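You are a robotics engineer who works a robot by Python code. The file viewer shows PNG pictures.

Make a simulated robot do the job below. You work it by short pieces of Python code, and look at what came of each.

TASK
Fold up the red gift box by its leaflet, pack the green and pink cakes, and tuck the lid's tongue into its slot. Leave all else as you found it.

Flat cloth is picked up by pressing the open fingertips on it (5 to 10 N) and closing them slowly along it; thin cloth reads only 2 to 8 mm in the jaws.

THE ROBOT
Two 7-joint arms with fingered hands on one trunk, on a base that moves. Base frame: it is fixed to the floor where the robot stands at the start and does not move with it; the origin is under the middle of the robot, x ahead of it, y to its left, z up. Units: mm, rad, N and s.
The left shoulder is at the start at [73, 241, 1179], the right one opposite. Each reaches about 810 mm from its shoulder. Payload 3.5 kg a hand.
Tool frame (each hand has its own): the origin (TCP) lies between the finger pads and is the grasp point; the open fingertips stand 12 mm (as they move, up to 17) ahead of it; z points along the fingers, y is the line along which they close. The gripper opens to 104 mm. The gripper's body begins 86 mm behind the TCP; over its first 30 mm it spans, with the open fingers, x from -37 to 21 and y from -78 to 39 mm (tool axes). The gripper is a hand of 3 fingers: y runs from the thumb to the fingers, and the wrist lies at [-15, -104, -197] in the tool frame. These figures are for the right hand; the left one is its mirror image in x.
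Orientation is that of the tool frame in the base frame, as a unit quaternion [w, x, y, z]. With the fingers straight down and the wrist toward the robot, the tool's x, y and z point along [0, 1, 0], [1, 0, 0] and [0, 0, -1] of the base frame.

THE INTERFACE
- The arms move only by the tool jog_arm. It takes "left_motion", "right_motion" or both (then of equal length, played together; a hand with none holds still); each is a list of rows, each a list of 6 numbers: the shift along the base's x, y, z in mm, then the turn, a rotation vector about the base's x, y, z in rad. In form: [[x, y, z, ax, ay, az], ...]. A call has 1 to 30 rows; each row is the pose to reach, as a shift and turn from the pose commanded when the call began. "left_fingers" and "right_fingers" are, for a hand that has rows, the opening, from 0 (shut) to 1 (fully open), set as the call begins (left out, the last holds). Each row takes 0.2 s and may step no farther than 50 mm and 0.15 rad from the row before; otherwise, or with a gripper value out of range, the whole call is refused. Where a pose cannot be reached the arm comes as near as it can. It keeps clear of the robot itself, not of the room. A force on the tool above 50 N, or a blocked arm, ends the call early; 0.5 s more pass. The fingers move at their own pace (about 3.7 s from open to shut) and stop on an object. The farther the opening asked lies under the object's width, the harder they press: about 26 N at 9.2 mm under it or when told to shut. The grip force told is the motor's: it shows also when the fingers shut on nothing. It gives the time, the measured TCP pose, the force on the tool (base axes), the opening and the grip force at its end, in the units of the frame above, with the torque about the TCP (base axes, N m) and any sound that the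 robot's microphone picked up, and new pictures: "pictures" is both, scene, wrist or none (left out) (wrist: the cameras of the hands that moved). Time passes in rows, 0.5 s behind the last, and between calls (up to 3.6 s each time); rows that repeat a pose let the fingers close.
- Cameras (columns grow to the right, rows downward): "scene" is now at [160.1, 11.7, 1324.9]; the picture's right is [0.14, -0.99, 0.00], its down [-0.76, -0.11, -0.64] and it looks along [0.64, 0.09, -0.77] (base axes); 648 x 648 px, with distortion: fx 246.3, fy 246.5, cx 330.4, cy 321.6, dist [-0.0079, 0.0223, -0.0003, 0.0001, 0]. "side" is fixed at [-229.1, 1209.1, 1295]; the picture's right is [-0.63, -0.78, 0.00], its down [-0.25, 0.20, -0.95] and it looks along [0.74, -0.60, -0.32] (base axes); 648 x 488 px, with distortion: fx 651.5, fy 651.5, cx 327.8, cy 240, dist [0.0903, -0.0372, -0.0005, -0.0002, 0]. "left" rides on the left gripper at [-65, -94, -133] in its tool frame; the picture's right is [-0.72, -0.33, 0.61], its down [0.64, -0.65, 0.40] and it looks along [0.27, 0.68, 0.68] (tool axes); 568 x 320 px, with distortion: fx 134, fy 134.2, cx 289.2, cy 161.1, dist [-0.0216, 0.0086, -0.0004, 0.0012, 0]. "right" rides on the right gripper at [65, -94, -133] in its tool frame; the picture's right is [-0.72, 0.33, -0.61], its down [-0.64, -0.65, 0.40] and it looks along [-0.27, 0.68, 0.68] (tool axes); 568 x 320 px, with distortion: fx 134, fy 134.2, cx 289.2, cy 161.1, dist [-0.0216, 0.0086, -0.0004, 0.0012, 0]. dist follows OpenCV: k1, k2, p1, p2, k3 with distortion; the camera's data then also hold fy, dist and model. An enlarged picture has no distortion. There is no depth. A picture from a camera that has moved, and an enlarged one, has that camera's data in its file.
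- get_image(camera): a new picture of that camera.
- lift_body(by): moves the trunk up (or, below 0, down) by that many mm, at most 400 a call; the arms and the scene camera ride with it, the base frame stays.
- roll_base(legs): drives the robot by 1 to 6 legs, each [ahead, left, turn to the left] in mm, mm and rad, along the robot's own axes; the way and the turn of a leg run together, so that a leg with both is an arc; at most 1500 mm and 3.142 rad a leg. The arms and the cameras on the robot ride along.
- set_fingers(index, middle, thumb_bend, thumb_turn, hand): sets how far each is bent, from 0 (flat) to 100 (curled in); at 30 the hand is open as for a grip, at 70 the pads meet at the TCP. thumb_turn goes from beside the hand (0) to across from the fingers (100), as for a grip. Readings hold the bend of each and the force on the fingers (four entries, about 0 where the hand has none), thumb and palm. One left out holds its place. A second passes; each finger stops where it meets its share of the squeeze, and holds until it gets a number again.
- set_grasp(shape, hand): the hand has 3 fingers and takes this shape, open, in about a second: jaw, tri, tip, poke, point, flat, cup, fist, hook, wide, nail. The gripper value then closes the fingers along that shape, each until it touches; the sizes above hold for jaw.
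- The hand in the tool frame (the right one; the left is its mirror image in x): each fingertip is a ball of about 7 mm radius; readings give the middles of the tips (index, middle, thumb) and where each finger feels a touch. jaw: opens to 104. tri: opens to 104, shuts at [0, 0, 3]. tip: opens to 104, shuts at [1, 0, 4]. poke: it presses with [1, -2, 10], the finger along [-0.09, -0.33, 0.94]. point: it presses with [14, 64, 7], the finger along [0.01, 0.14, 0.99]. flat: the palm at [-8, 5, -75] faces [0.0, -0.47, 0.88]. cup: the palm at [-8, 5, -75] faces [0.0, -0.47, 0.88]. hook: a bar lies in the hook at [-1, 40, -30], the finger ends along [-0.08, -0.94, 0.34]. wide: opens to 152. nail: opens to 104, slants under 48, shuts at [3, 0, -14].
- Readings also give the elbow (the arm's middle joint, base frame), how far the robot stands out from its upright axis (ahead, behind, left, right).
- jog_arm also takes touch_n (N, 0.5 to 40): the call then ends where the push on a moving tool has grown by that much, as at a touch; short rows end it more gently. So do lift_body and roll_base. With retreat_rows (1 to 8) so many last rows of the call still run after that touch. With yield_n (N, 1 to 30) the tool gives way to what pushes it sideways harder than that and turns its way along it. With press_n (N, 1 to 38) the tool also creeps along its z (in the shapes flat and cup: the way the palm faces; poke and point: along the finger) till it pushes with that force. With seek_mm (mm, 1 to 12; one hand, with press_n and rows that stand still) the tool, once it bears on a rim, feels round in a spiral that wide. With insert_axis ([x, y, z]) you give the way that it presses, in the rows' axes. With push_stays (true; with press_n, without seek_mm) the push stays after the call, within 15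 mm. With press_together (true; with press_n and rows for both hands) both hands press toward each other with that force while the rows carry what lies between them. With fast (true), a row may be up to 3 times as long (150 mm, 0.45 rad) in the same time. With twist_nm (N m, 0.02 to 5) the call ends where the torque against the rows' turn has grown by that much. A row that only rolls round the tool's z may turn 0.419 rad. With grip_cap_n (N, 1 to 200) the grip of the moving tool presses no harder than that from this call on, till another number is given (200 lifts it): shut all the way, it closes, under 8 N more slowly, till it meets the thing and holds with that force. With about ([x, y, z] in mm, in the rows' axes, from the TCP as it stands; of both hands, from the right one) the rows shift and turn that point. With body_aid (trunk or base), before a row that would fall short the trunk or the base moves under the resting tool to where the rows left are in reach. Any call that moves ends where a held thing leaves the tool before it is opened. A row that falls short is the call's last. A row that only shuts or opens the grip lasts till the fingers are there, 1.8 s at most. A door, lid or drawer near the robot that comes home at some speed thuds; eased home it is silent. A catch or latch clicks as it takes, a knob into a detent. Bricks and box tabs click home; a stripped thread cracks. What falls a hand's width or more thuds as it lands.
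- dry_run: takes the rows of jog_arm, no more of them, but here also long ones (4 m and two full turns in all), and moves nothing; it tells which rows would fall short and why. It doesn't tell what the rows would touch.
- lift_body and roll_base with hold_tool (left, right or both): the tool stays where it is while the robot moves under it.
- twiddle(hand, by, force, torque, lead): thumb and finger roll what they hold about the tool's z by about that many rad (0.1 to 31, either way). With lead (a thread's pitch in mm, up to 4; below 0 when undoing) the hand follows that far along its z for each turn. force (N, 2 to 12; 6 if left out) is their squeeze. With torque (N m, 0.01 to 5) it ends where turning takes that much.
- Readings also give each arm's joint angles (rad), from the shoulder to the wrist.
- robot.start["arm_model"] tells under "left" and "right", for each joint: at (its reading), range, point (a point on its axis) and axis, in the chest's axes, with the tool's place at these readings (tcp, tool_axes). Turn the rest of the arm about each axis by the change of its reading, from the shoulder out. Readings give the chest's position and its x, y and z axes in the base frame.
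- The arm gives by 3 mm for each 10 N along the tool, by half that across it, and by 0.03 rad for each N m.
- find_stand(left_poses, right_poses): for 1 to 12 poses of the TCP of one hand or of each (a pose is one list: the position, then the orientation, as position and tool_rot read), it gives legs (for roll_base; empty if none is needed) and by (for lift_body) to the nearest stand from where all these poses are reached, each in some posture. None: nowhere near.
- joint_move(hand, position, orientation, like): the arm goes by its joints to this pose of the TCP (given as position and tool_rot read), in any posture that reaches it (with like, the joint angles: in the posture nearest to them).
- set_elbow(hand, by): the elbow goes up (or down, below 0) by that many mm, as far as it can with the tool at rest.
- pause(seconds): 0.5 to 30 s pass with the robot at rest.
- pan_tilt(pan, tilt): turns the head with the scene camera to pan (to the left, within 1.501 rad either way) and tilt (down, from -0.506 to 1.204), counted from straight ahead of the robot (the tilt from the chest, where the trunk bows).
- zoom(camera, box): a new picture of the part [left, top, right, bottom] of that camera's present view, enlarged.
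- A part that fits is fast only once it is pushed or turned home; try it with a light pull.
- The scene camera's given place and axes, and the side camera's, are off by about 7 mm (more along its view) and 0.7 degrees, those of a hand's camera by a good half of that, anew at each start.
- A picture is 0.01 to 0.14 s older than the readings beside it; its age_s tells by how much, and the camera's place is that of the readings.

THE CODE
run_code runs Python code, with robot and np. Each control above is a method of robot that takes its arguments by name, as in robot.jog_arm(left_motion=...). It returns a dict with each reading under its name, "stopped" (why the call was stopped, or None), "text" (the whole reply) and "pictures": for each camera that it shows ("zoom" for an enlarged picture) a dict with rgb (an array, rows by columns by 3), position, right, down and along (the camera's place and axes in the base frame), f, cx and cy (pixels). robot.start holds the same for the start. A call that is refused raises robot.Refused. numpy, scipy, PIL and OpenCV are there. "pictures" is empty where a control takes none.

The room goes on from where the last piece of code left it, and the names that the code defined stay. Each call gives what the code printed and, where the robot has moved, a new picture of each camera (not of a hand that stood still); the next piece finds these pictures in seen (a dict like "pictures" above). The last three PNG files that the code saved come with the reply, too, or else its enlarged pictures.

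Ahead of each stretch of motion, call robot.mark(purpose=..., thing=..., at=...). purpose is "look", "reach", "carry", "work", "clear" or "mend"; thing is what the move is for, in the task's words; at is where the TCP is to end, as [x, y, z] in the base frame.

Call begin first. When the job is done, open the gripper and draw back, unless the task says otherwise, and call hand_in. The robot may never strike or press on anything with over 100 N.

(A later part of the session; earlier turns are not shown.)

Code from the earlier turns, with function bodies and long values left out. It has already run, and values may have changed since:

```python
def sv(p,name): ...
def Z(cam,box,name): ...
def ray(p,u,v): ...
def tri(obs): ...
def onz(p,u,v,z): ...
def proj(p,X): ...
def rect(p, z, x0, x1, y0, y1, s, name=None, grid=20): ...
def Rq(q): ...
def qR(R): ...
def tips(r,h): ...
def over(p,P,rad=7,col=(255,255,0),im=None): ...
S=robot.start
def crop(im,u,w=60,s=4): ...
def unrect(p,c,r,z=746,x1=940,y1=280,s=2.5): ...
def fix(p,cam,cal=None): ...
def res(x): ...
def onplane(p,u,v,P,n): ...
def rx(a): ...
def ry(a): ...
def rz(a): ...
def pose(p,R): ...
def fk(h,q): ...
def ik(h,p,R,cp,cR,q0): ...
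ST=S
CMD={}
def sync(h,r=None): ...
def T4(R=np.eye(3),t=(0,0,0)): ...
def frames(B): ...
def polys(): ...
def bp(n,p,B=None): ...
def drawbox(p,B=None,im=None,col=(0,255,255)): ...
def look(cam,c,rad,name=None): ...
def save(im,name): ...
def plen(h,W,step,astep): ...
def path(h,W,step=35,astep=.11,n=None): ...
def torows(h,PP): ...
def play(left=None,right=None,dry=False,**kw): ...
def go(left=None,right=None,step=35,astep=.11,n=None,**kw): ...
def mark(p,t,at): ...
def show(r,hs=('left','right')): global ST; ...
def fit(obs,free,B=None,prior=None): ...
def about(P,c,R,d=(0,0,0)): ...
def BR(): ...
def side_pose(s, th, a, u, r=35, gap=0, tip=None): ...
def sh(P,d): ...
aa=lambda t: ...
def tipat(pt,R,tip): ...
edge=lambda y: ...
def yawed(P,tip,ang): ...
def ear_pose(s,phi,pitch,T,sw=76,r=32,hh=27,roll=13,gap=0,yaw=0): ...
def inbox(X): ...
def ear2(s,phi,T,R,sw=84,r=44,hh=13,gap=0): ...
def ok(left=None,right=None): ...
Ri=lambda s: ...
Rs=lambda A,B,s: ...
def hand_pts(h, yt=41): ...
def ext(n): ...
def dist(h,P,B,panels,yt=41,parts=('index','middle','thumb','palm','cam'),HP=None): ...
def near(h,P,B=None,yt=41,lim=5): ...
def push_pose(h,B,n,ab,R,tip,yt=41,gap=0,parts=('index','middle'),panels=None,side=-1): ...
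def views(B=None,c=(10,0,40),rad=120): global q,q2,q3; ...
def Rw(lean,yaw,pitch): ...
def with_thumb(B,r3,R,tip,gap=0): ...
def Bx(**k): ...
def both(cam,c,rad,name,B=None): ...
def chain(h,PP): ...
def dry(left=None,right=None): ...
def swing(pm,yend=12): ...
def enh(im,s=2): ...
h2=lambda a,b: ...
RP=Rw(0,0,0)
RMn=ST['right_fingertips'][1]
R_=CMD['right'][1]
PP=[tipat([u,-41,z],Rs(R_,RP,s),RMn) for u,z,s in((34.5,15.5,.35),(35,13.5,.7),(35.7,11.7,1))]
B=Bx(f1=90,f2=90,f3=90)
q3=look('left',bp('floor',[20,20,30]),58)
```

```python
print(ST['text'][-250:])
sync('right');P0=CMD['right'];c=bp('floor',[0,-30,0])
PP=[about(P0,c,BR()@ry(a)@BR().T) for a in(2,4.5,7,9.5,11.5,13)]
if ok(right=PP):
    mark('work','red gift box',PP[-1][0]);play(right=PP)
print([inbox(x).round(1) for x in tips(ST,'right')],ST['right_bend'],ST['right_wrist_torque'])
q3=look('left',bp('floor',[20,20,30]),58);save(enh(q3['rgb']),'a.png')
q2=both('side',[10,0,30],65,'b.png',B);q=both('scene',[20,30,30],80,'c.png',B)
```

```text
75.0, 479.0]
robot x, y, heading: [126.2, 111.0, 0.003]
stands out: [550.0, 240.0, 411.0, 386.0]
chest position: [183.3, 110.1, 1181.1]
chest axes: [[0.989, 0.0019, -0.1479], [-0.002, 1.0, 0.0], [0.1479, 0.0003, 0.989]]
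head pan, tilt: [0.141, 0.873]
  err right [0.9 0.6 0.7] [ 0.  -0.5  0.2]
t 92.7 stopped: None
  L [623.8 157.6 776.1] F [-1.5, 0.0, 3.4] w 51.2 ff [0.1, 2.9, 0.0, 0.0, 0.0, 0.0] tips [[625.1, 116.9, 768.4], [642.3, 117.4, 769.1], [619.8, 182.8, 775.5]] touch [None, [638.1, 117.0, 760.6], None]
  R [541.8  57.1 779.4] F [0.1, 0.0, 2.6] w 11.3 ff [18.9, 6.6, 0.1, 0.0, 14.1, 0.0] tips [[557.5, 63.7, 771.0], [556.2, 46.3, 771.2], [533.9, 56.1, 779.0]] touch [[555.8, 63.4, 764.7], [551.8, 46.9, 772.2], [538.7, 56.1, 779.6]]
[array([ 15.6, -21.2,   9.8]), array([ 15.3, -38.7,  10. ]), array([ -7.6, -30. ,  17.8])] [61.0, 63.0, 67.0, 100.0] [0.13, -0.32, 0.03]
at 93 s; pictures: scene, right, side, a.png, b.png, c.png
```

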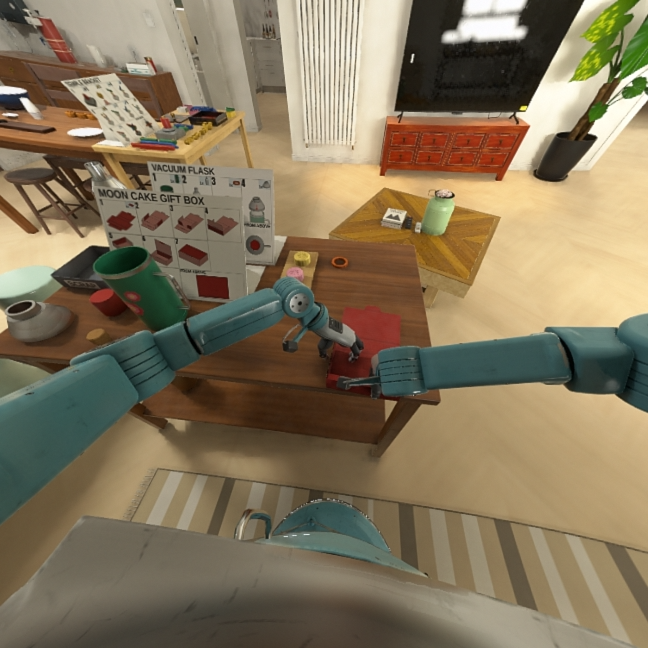

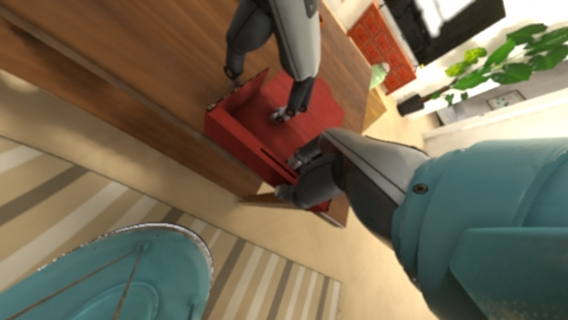

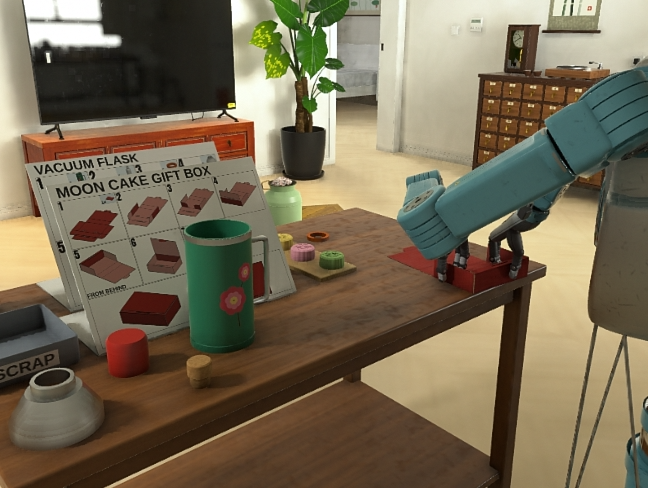

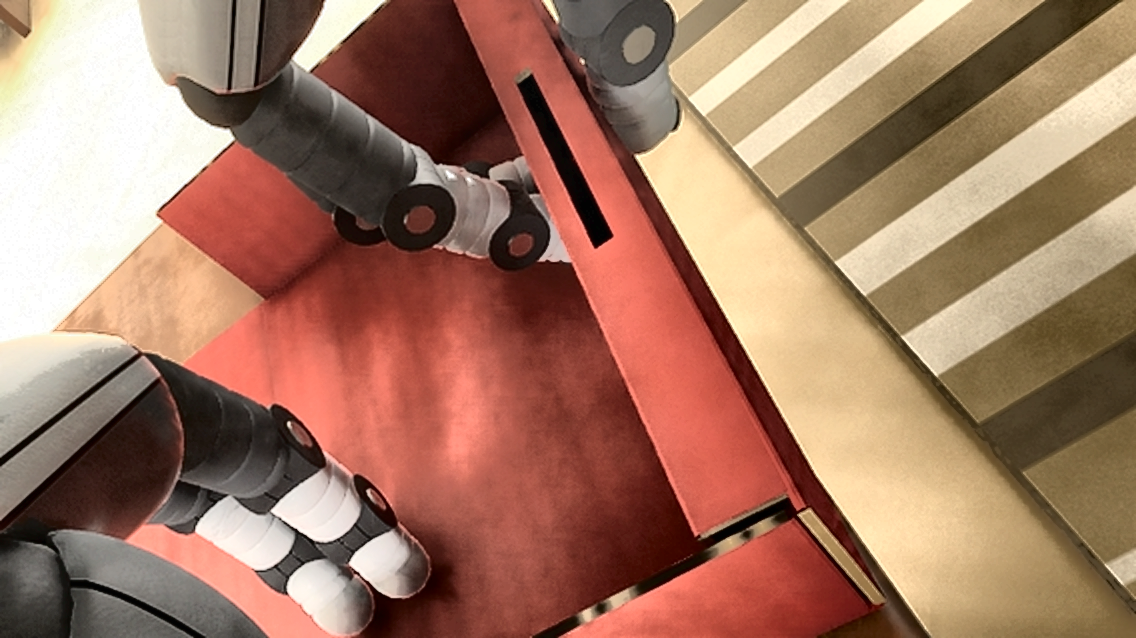

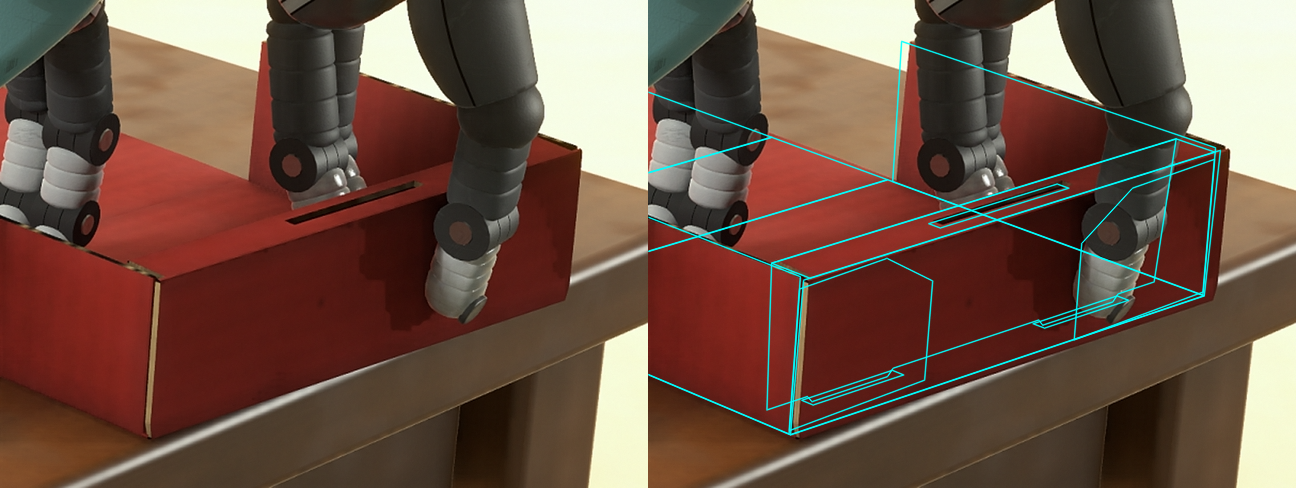

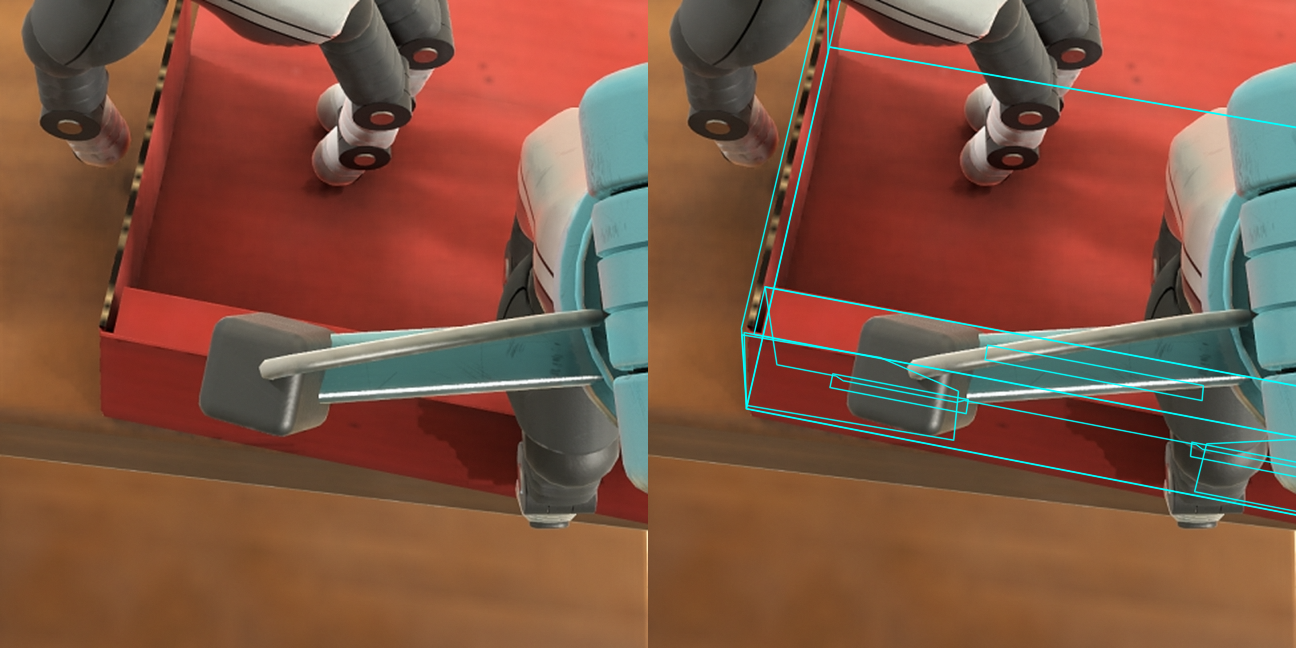

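```python
show(robot.set_fingers(index=56,middle=57,hand='right'));print([inbox(x).round(1) for x in tips(ST,'right')],ST['right_bend'],ST['right_grasp_force'])
q3=look('left',bp('floor',[20,20,30]),58);save(enh(q3['rgb']),'a.png')
q2=both('side',[10,0,30],65,'b.png',B);q=both('scene',[20,30,30],80,'c.png',B)
```

```text
t 93.7 stopped: None left_mean force=[-0.03, -0.21, 2.38] right_mean force=[-1.51, -0.18, 5.31]
  L [623.8 157.7 776.1] F [0.6, -0.4, 2.6] w 51.2 ff [0.1, 2.5, 0.0, 0.0, 0.1, 0.0] tips [[625.1, 117.0, 768.4], [642.4, 117.6, 769.1], [619.8, 182.9, 775.5]] touch [None, [638.7, 117.2, 760.9], None]
  R [539.1  57.2 781.4] F [-1.8, -0.6, 7.4] w 19.3 ff [8.9, 0.0, 0.1, 0.0, 1.2, 0.1] tips [[561.7, 63.3, 770.1], [562.0, 47.5, 772.0], [528.2, 56.6, 781.3]] touch [[561.1, 64.6, 763.2], None, [536.2, 56.7, 781.7]]
[array([ 19.8, -21.4,   8.9]), array([ 21. , -37.2,  10.8]), array([-13.3, -29.8,  20.1])] [56.0, 56.0, 68.0, 100.0] 4.8
at 94 s; pictures: scene, right, side, a.png, b.png, c.png
```

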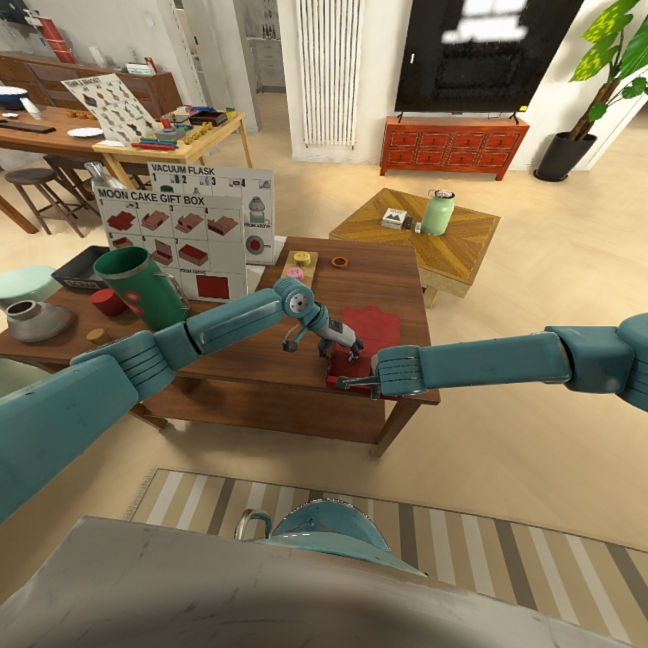

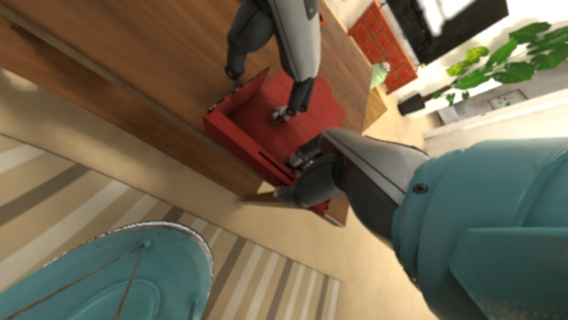

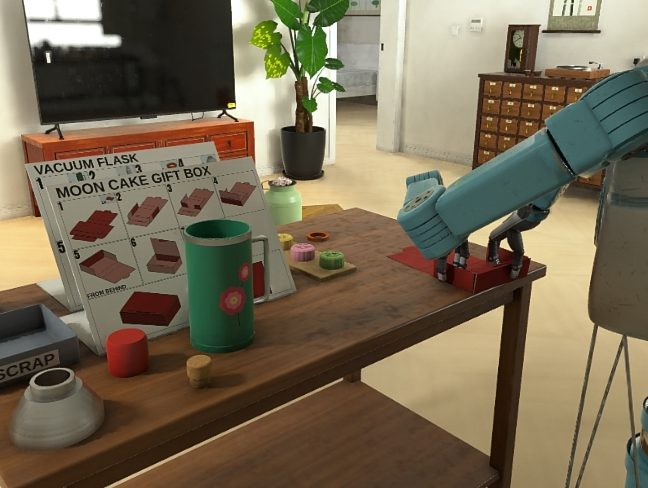

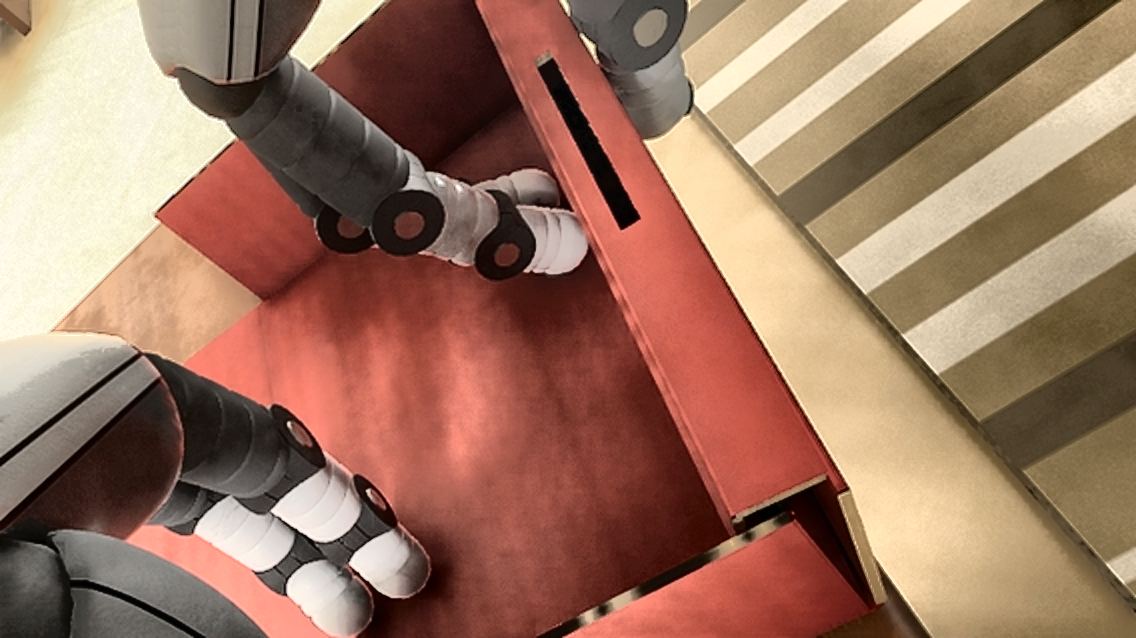

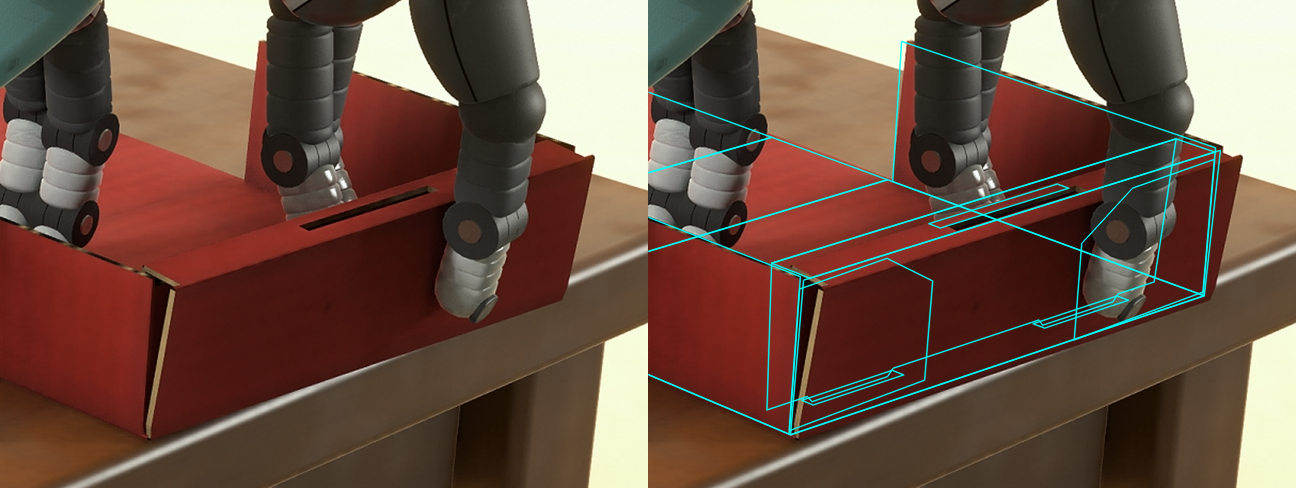

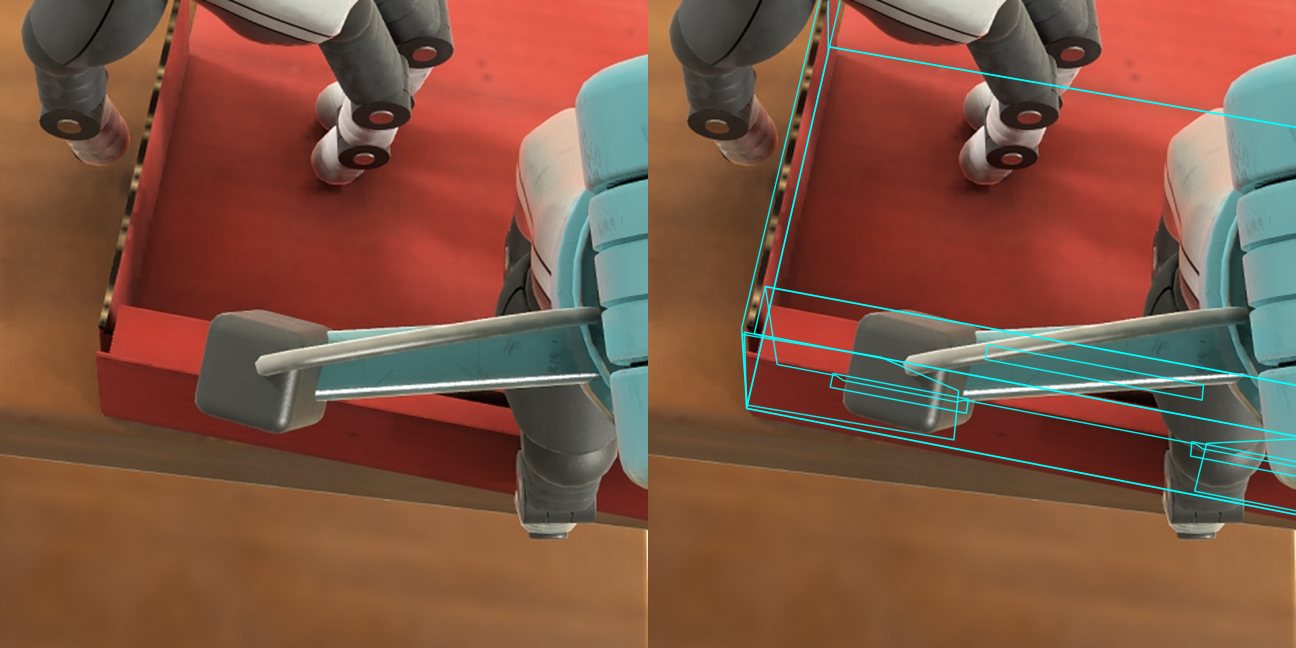

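```python
show(robot.set_fingers(thumb_bend=73,hand='right'));print([inbox(x).round(1) for x in tips(ST,'right')],ST['right_bend'],ST['right_grasp_force']);print([k for k in ST if k not in S])
q3=look('left',bp('floor',[20,20,30]),58);save(enh(q3['rgb']),'a.png')
q2=both('side',[10,0,30],65,'b.png',B);q=both('scene',[20,30,30],80,'c.png',B)
```

```text
t 94.7 stopped: None left_mean force=[0.15, -0.01, 2.45] right_mean force=[-2.59, -0.85, 7.3]
  L [624.  157.7 776.1] F [-0.7, 0.1, 2.5] w 51.2 ff [0.0, 2.5, 0.0, 0.1, 0.0, 0.0] tips [[625.3, 117.0, 768.4], [642.6, 118.1, 769.0], [620.0, 182.9, 775.5]] touch [None, [638.2, 118.0, 760.9], None]
  R [539.6  56.4 779.7] F [-2.8, -0.7, 5.2] w 12.8 ff [4.7, 0.0, 0.0, 0.0, 5.8, 0.1] tips [[559.2, 63.1, 770.0], [562.4, 46.4, 769.9], [534.2, 56.1, 777.2]] touch [[556.9, 62.5, 765.6], None, [538.2, 56.8, 779.1]]
[array([ 17.3, -21.7,   8.8]), array([ 21.4, -38.2,   8.7]), array([ -7.3, -30. ,  16. ])] [58.0, 56.0, 74.0, 100.0] 4.9
['left_mean force', 'left_touch', 'right_mean force', 'right_touch']
at 95 s; pictures: scene, right, side, a.png, b.png, c.png
```

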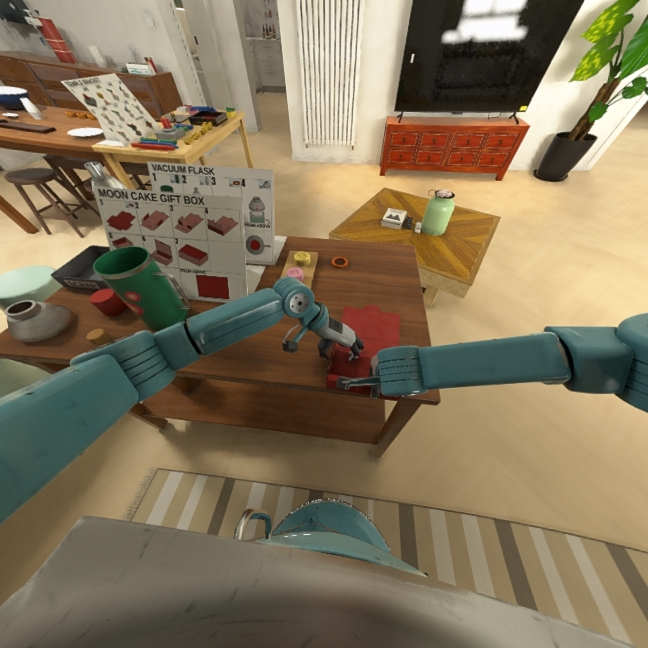

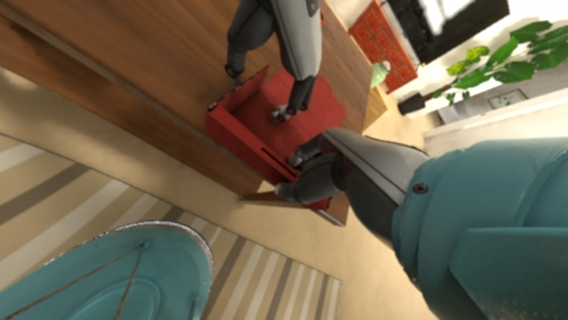

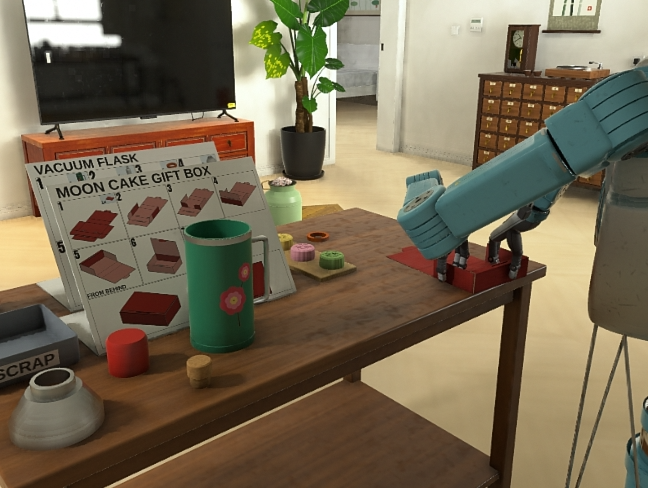

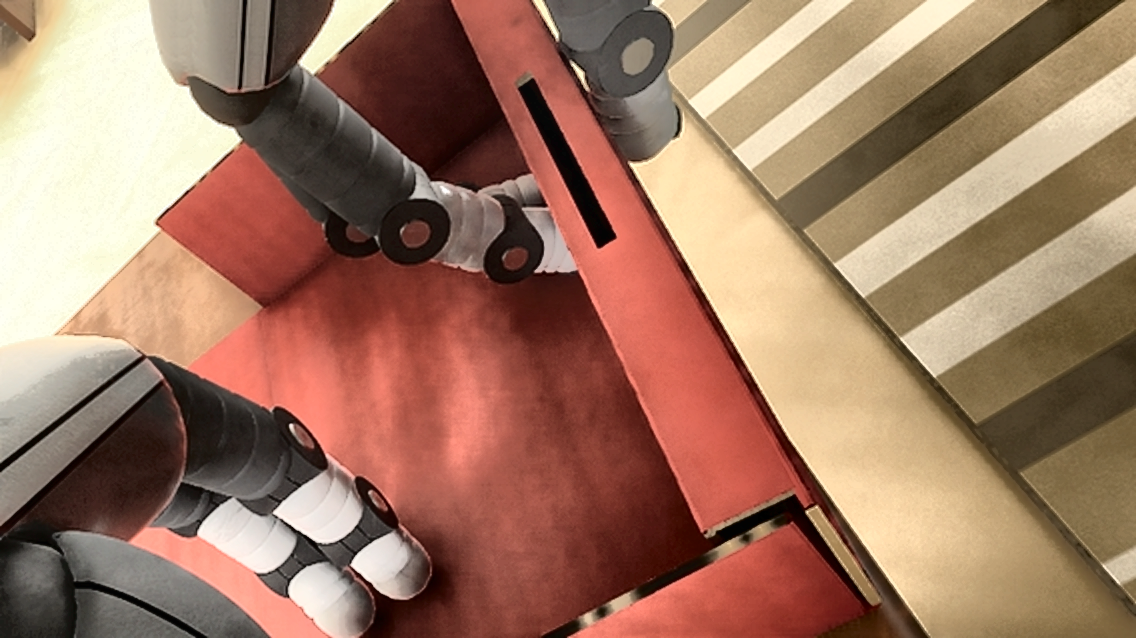

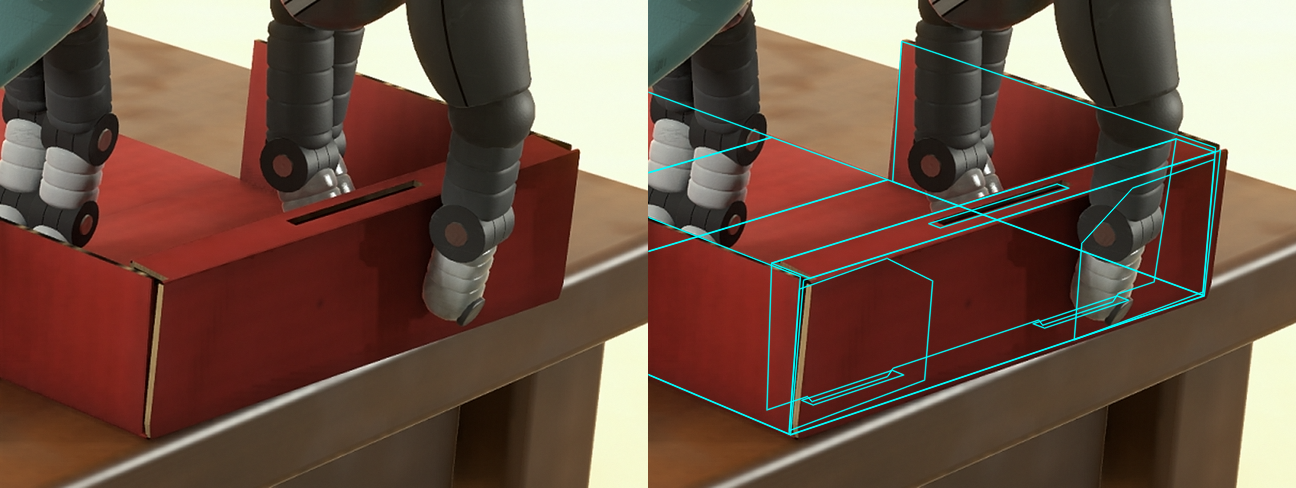

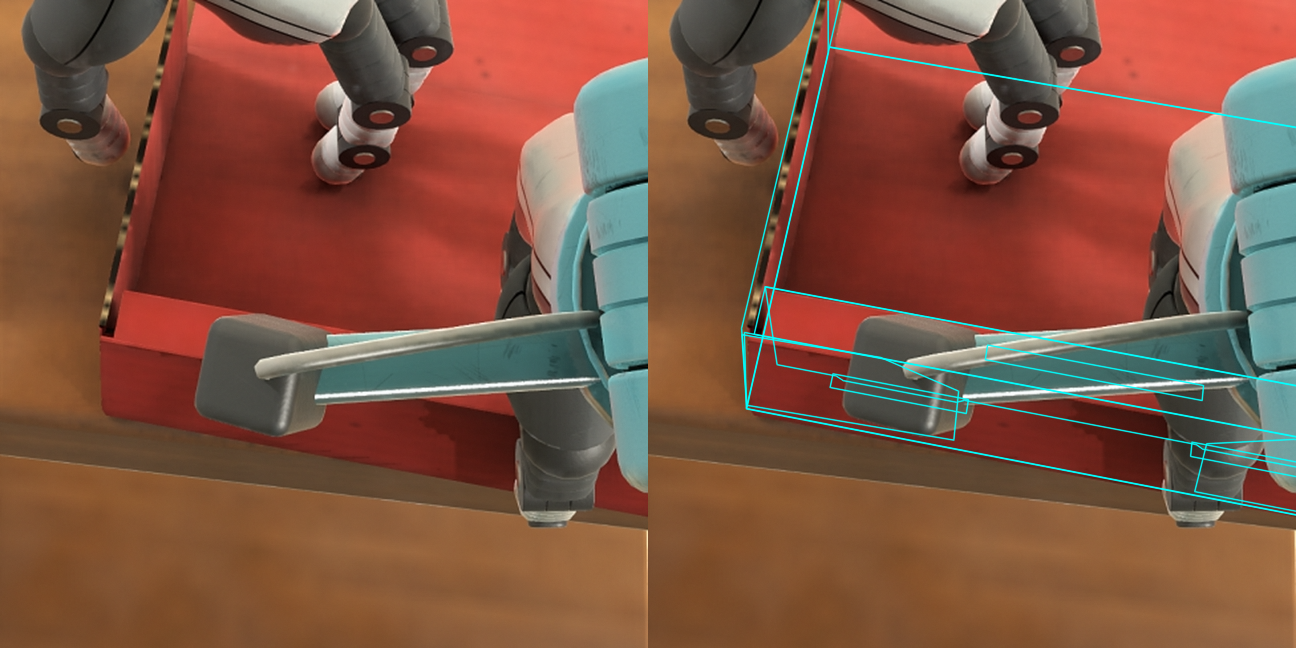

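```python
p,R=CMD['right']
mark('clear','red gift box',p+[4,0,6])
play(right=[(p+[1,0,3],R),(p+[4,0,5],R),(p+[7,0,6],R),(p+[9,0,6],R)],right_fingers=.33)
print([inbox(x).round(1) for x in tips(ST,'right')],ST['right_bend'],ST['right_grasp_force'])
q3=look('left',bp('floor',[20,20,30]),58);save(enh(q3['rgb']),'a.png')
q2=both('side',[10,0,30],65,'b.png',B);q=both('scene',[20,30,30],80,'c.png',B)
```

```text
err right [-0.3 -0.7 -0.8] [-0.1 -0.1  0. ]
t 95.9 stopped: None
  L [625.4 157.2 776.9] F [1.1, -0.3, 2.7] w 51.2 ff [0.1, 2.6, 0.0, 0.1, 0.0, 0.0] tips [[626.8, 116.5, 769.3], [644.1, 117.6, 769.8], [621.3, 182.4, 776.2]] touch [None, [639.8, 117.0, 761.8], None]
  R [549.6  55.8 783.9] F [-1.0, -0.3, 0.6] w 46.9 ff [0.0, 0.0, 0.0, 0.0, 0.3, 0.1] tips [[578.4, 60.6, 772.9], [579.7, 44.2, 772.2], [520.2, 57.2, 788.9]] touch [None, None, [524.8, 57.3, 800.7]]
[array([ 36.7, -23.2,  11.7]), array([ 38.8, -39.5,  11. ]), array([-21.3, -29.6,  27.7])] [52.0, 51.0, 50.0, 100.0] 0.0
at 97 s; pictures: scene, right, side, a.png, b.png, c.png
```

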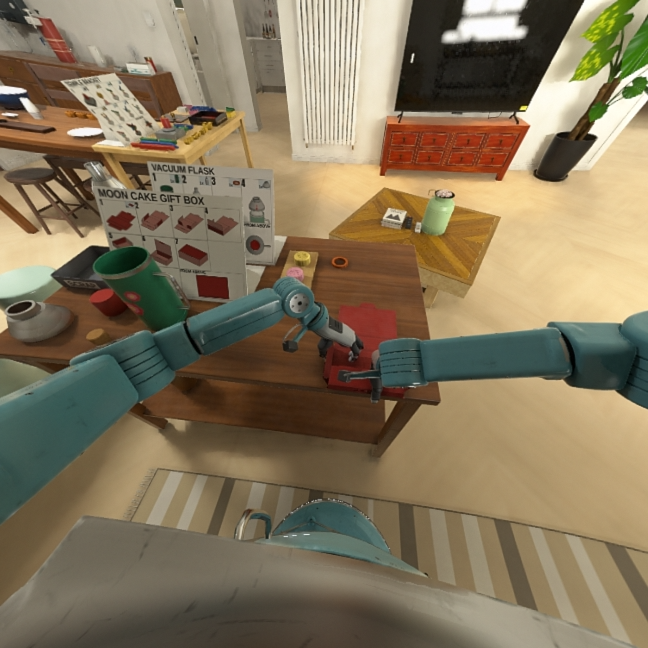

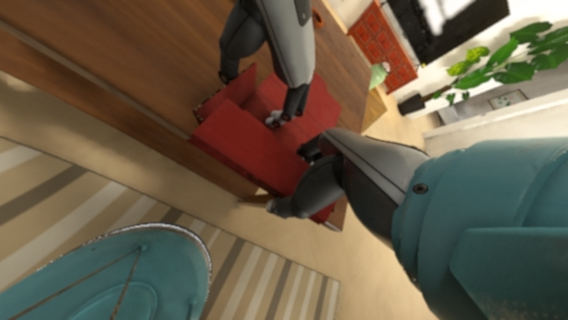

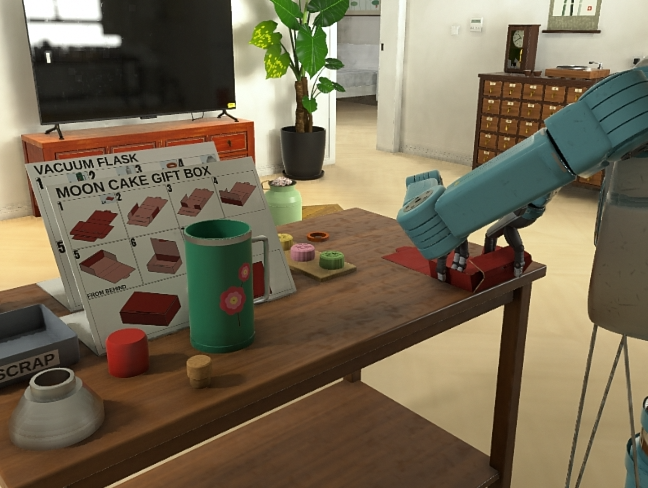

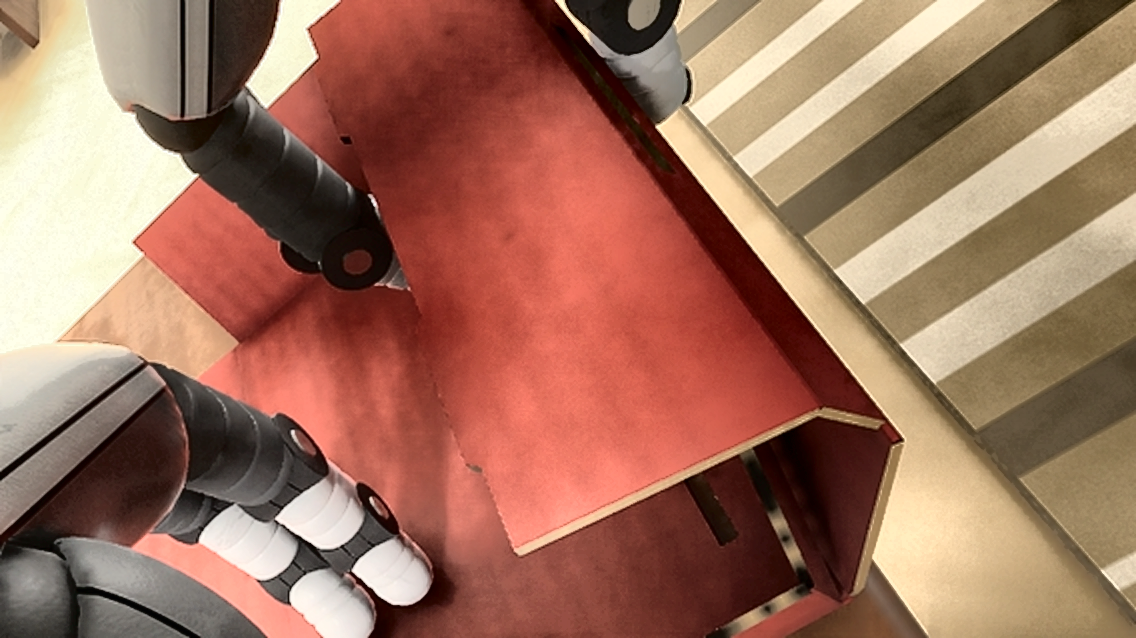

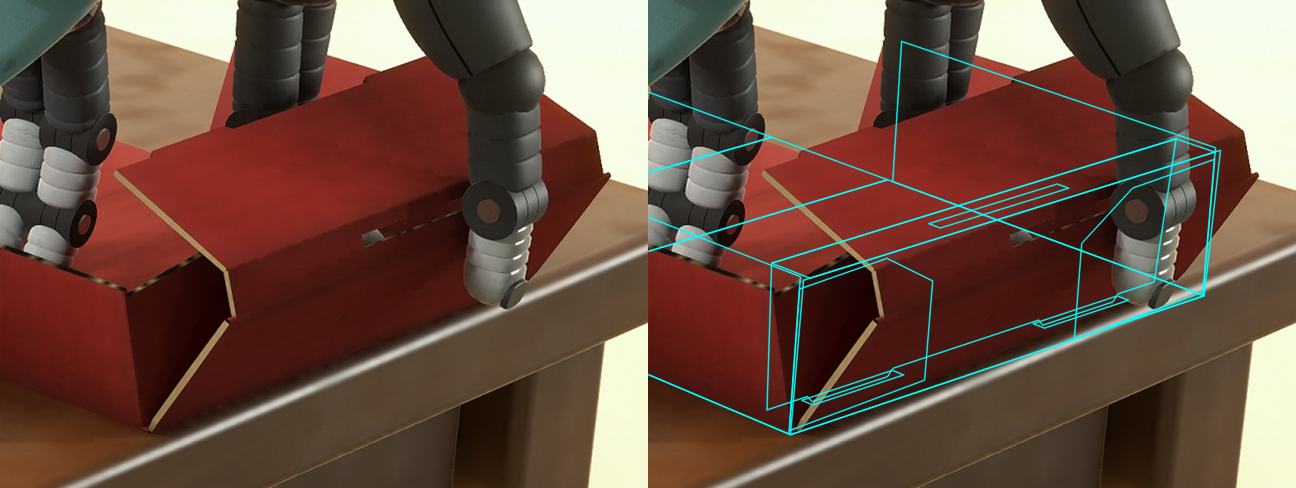

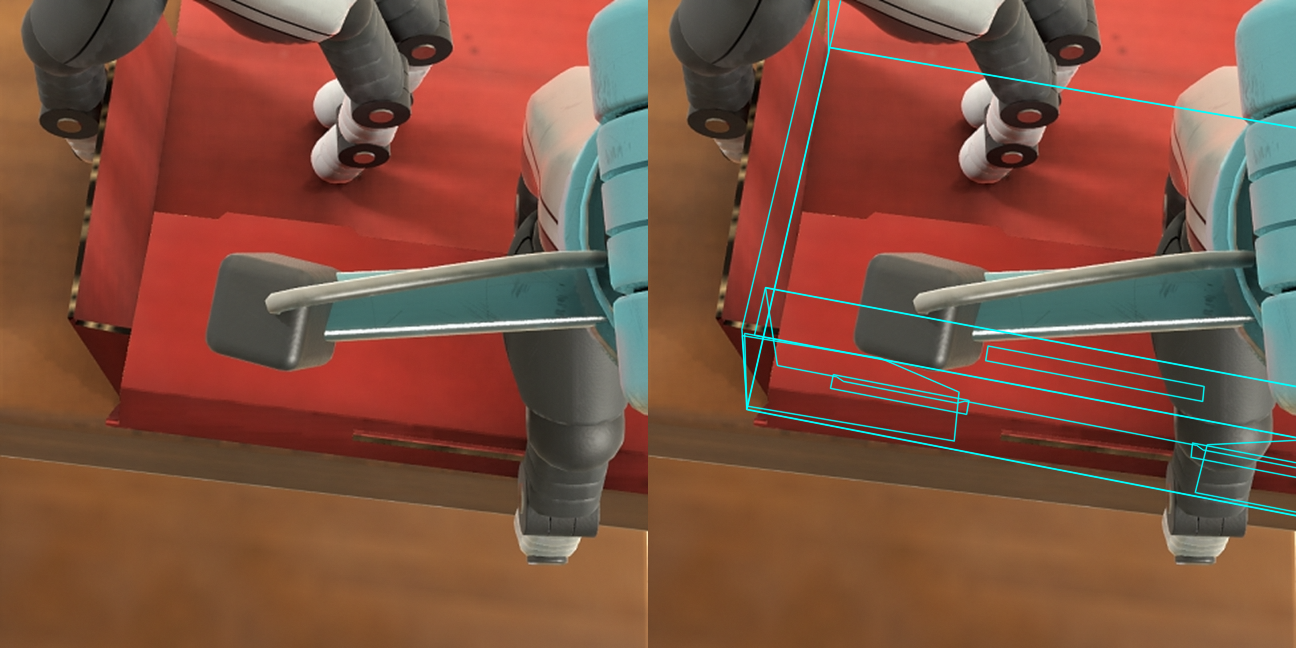

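```python
q=look('scene',bp('floor',[70,0,20]),165);sv(q,'a.png')
q2=look('side',bp('floor',[40,0,30]),100);sv(q2,'b.png')
q4=look('right',bp('floor',[15,0,35]),90);save(enh(q4['rgb']),'c.png')
print(ST['right_fingertips'],ST['left_fingertips'])
```

```text
[[6.3, 30.3, 4.3], [-10.0, 32.5, 4.5], [-0.1, -29.8, 1.8]] [[-5.6, 40.8, 4.5], [11.6, 42.6, 3.9], [0.3, -25.4, 2.6]]
at 97 s; pictures: a.png, b.png, c.png
```

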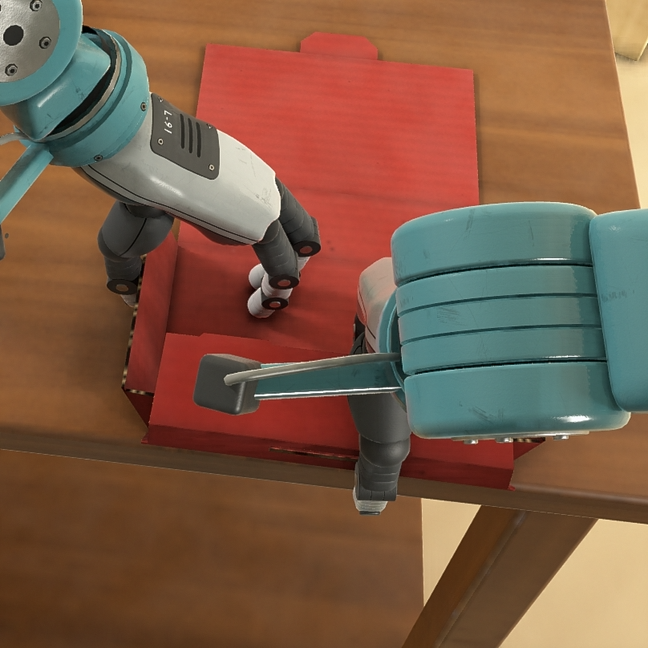

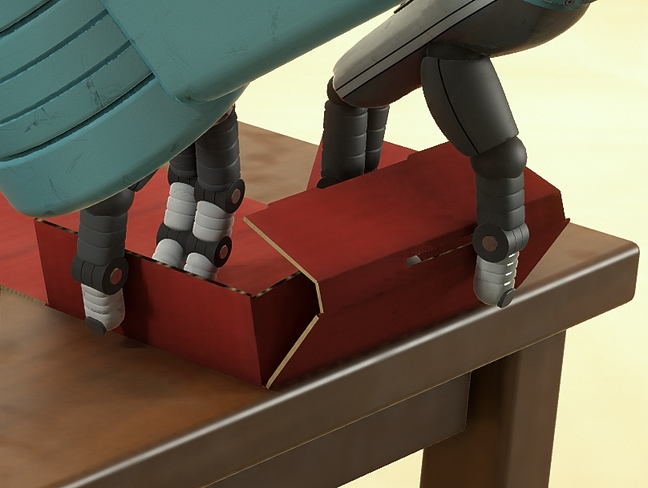

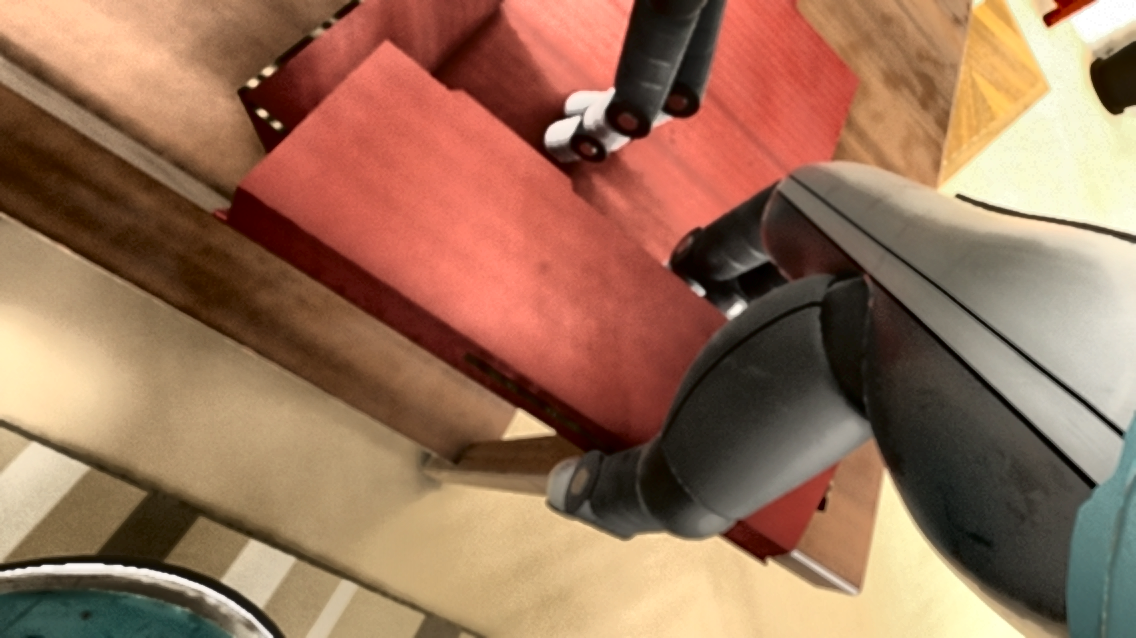

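```python
BOX=fit([(q,'b2',(110.5,86.5,.8),(206,44)),(q,'b2',(110.5,-86.5,.8),(473,69)),(q,'f1',(-44,86),(142,442)),(q,'f1',(-44,-86),(515,489)),(q,'f3',(-42.8,81),(167,333)),(q,'sL',(.5,45),(122,389)),(q,'sR',(.5,-45),(546,439)),
(q2,'f1',(0,86),(267,387)),(q2,'f1',(-44,86),(318,317)),(q2,'f3',(0,84),(317,283)),(q2,'f3',(-42.8,81),(245,220)),(q2,'f1',(-44,-86),(569,219)),(q2,'f3',(0,-84,-.8),(562,191)),(q2,'sL',(.5,45),(252,296)),(q2,'sL',(114,45),(35,219))],['x','y','yaw','f1','f2','f3','sL','sR'],Bx(f1=55,f2=50,f3=45,sL=65,sR=65,yaw=1))
save(drawbox(q),'a.png');save(drawbox(q2),'b.png')
print([inbox(bp('f3',p)).round(1) for p in([0,0,0],[-42.8,0,0])],inbox(bp('f2',[0,0,0])).round(1),[inbox(x).round(1) for x in tips(ST,'right')],[inbox(x).round(1) for x in tips(ST,'left')],near('right',CMD['right'],yt=31))
```

```text
{'x': 551.8, 'y': 79.8, 'yaw': 1.1, 'f1': 58.1, 'f2': 50.0, 'f3': 53.0, 'sL': 72.1, 'sR': 71.2} res [-0.3 -0.5  0.4  0.1  0.7  0.8 -0.8  0.3 -0.4  0.5 -0.7 -0.  -0.2  0.7
 -0.3 -1.2  1.3 -0.8  0.6 -0.7 -0.5 -0.3 -0.5  0.3 -0.6 -0.9 -0.3 -1.
 -0.2 -0.8]
[array([-19.2,   0. ,  50. ]), array([21.3,  0. , 63.9])] [-23.3  -0.   37.3] [array([ 26.3, -19.7,  11.7]), array([ 27.2, -36.1,  11. ]), array([-32. , -21.9,  27.7])] [array([75.8, 35.3,  8.1]), array([93. , 36. ,  8.6]), array([ 71.6, 101.2,  15. ])] {'index-floor': 3.1, 'index-table': 4.3, 'middle-floor': 3.4, 'middle-table': 4.6, 'thumb-f1': -1.5, 'thumb-f2': -1.8, 'thumb-f3': 0.1}
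at 97 s; pictures: a.png, b.png
```

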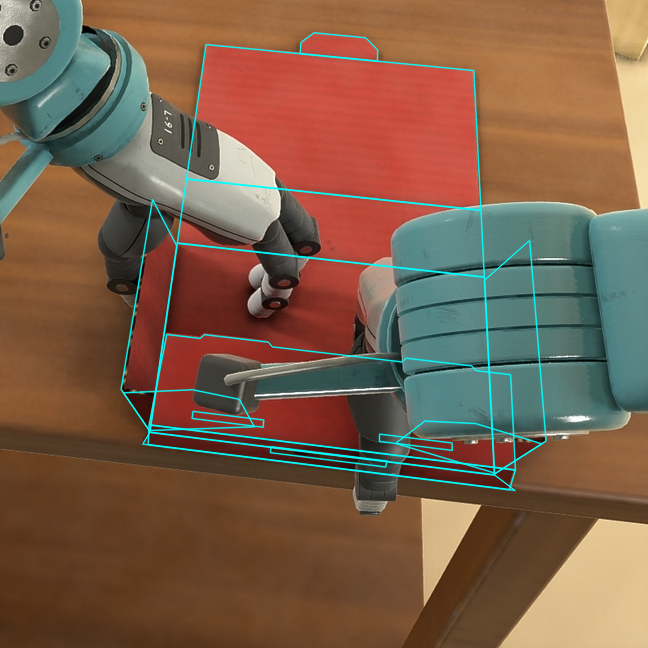

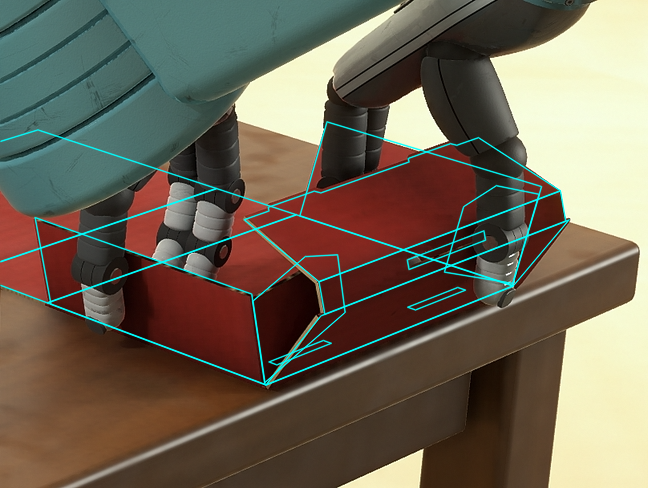

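```python
sync('left');pl,Rl=CMD['left']
def TH(yt): return [0,-yt-.5,2.8]
seq=((-35,28,-11,34),(-36,28,-7,37),(-35,29,-2,40),(-33,29,4,41),(-30,30,10,41),(-26,30,16,41),(-21,30,22,41),(-16,30,27,41),(-12,30,30,41),(-9,30,31,41))
PR_=[tipat([u,-26,z],Rw(0,-2 if i<1 else 0,pt),TH(yt)) for i,(u,z,pt,yt) in enumerate(seq)]
PL_=[(pl+[0,0,-min(5.5,2*(i+1))],Rl) for i in range(len(PR_))]
for P,s in zip(PR_,seq):
    f1=float(np.clip(np.degrees(np.arctan2(s[1],-s[0]))+np.degrees(np.arcsin(8/np.hypot(s[0],s[1]))),52,90))
    print(round(f1),inbox(P[0]+P[1]@[-2,s[3],4]).round(0),near('right',P,Bx(f1=f1),yt=s[3]))
if ok(PL_,PR_):
    mark('mend','red gift box',PR_[-1][0]);play(PL_,PR_,right_fingers=.65)
print([inbox(x).round(1) for x in tips(ST,'right')],ST['right_joint angles'])
BOX['f1']=88;views()
```

```text
52 [ 32. -30.  14.] {'index-floor': 4.3, 'middle-floor': 4.7, 'thumb-f1': -3.3, 'thumb-f2': -4.0, 'thumb-f3': -3.1}
52 [ 38. -28.  18.] {'thumb-f1': -2.2, 'thumb-f2': -2.8, 'thumb-f3': -1.7}
52 [ 45. -28.  25.] {'thumb-f1': -2.8, 'thumb-f2': -3.2, 'thumb-f3': -2.2}
52 [ 49. -28.  34.] {'thumb-f1': -4.2, 'thumb-f2': -4.6, 'thumb-f3': -2.4}
56 [ 51. -28.  43.] {'thumb-f1': -4.4, 'thumb-f2': -4.6, 'thumb-f3': -0.0}
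61 [ 54. -28.  52.] {'thumb-f1': -4.4, 'thumb-f2': -4.3, 'thumb-f3': 2.6}
68 [ 56. -28.  60.] {'thumb-f1': -3.5, 'thumb-f2': -3.2}
76 [ 58. -28.  66.] {'thumb-f1': -2.1, 'thumb-f2': -0.8}
83 [ 60. -28.  70.] {'thumb-f1': -2.1, 'thumb-f2': 1.5}
88 [ 62. -28.  71.] {'thumb-f1': -2.2, 'thumb-f2': 3.0}
  err left [-0.5  0.8  3.9] [-0.5 -0.4 -0. ]
  err right [-2.5 -0.6 -0.7] [-0.   0.2 -0.1]
t 99.8 stopped: None
  L [624.9 158.  775.3] F [0.5, 1.6, 9.2] w 51.2 ff [1.8, 7.4, 0.1, 0.0, 0.2, 0.0] tips [[626.4, 117.2, 768.1], [643.8, 118.9, 770.0], [620.0, 182.4, 774.6]] touch [[622.7, 113.3, 761.5], [639.8, 119.1, 760.2], None]
  R [574.9  53.7 814.3] F [-2.5, 0.4, 0.5] w 67.3 ff [0.0, 0.1, 0.1, 0.0, 2.6, 0.0] tips [[611.6, 60.4, 831.8], [612.3, 43.4, 831.9], [539.3, 53.5, 789.6]] touch [None, None, [546.0, 53.3, 789.8]]
[array([ 59.4, -20.5,  70.6]), array([ 59.8, -37.5,  70.7]), array([-13. , -26. ,  28.4])] [1.332, 0.323, -2.155, 2.054, -0.185, -1.765, 2.086]
at 100 s; pictures: scene, right, side, a.png, b.png, c.png
```

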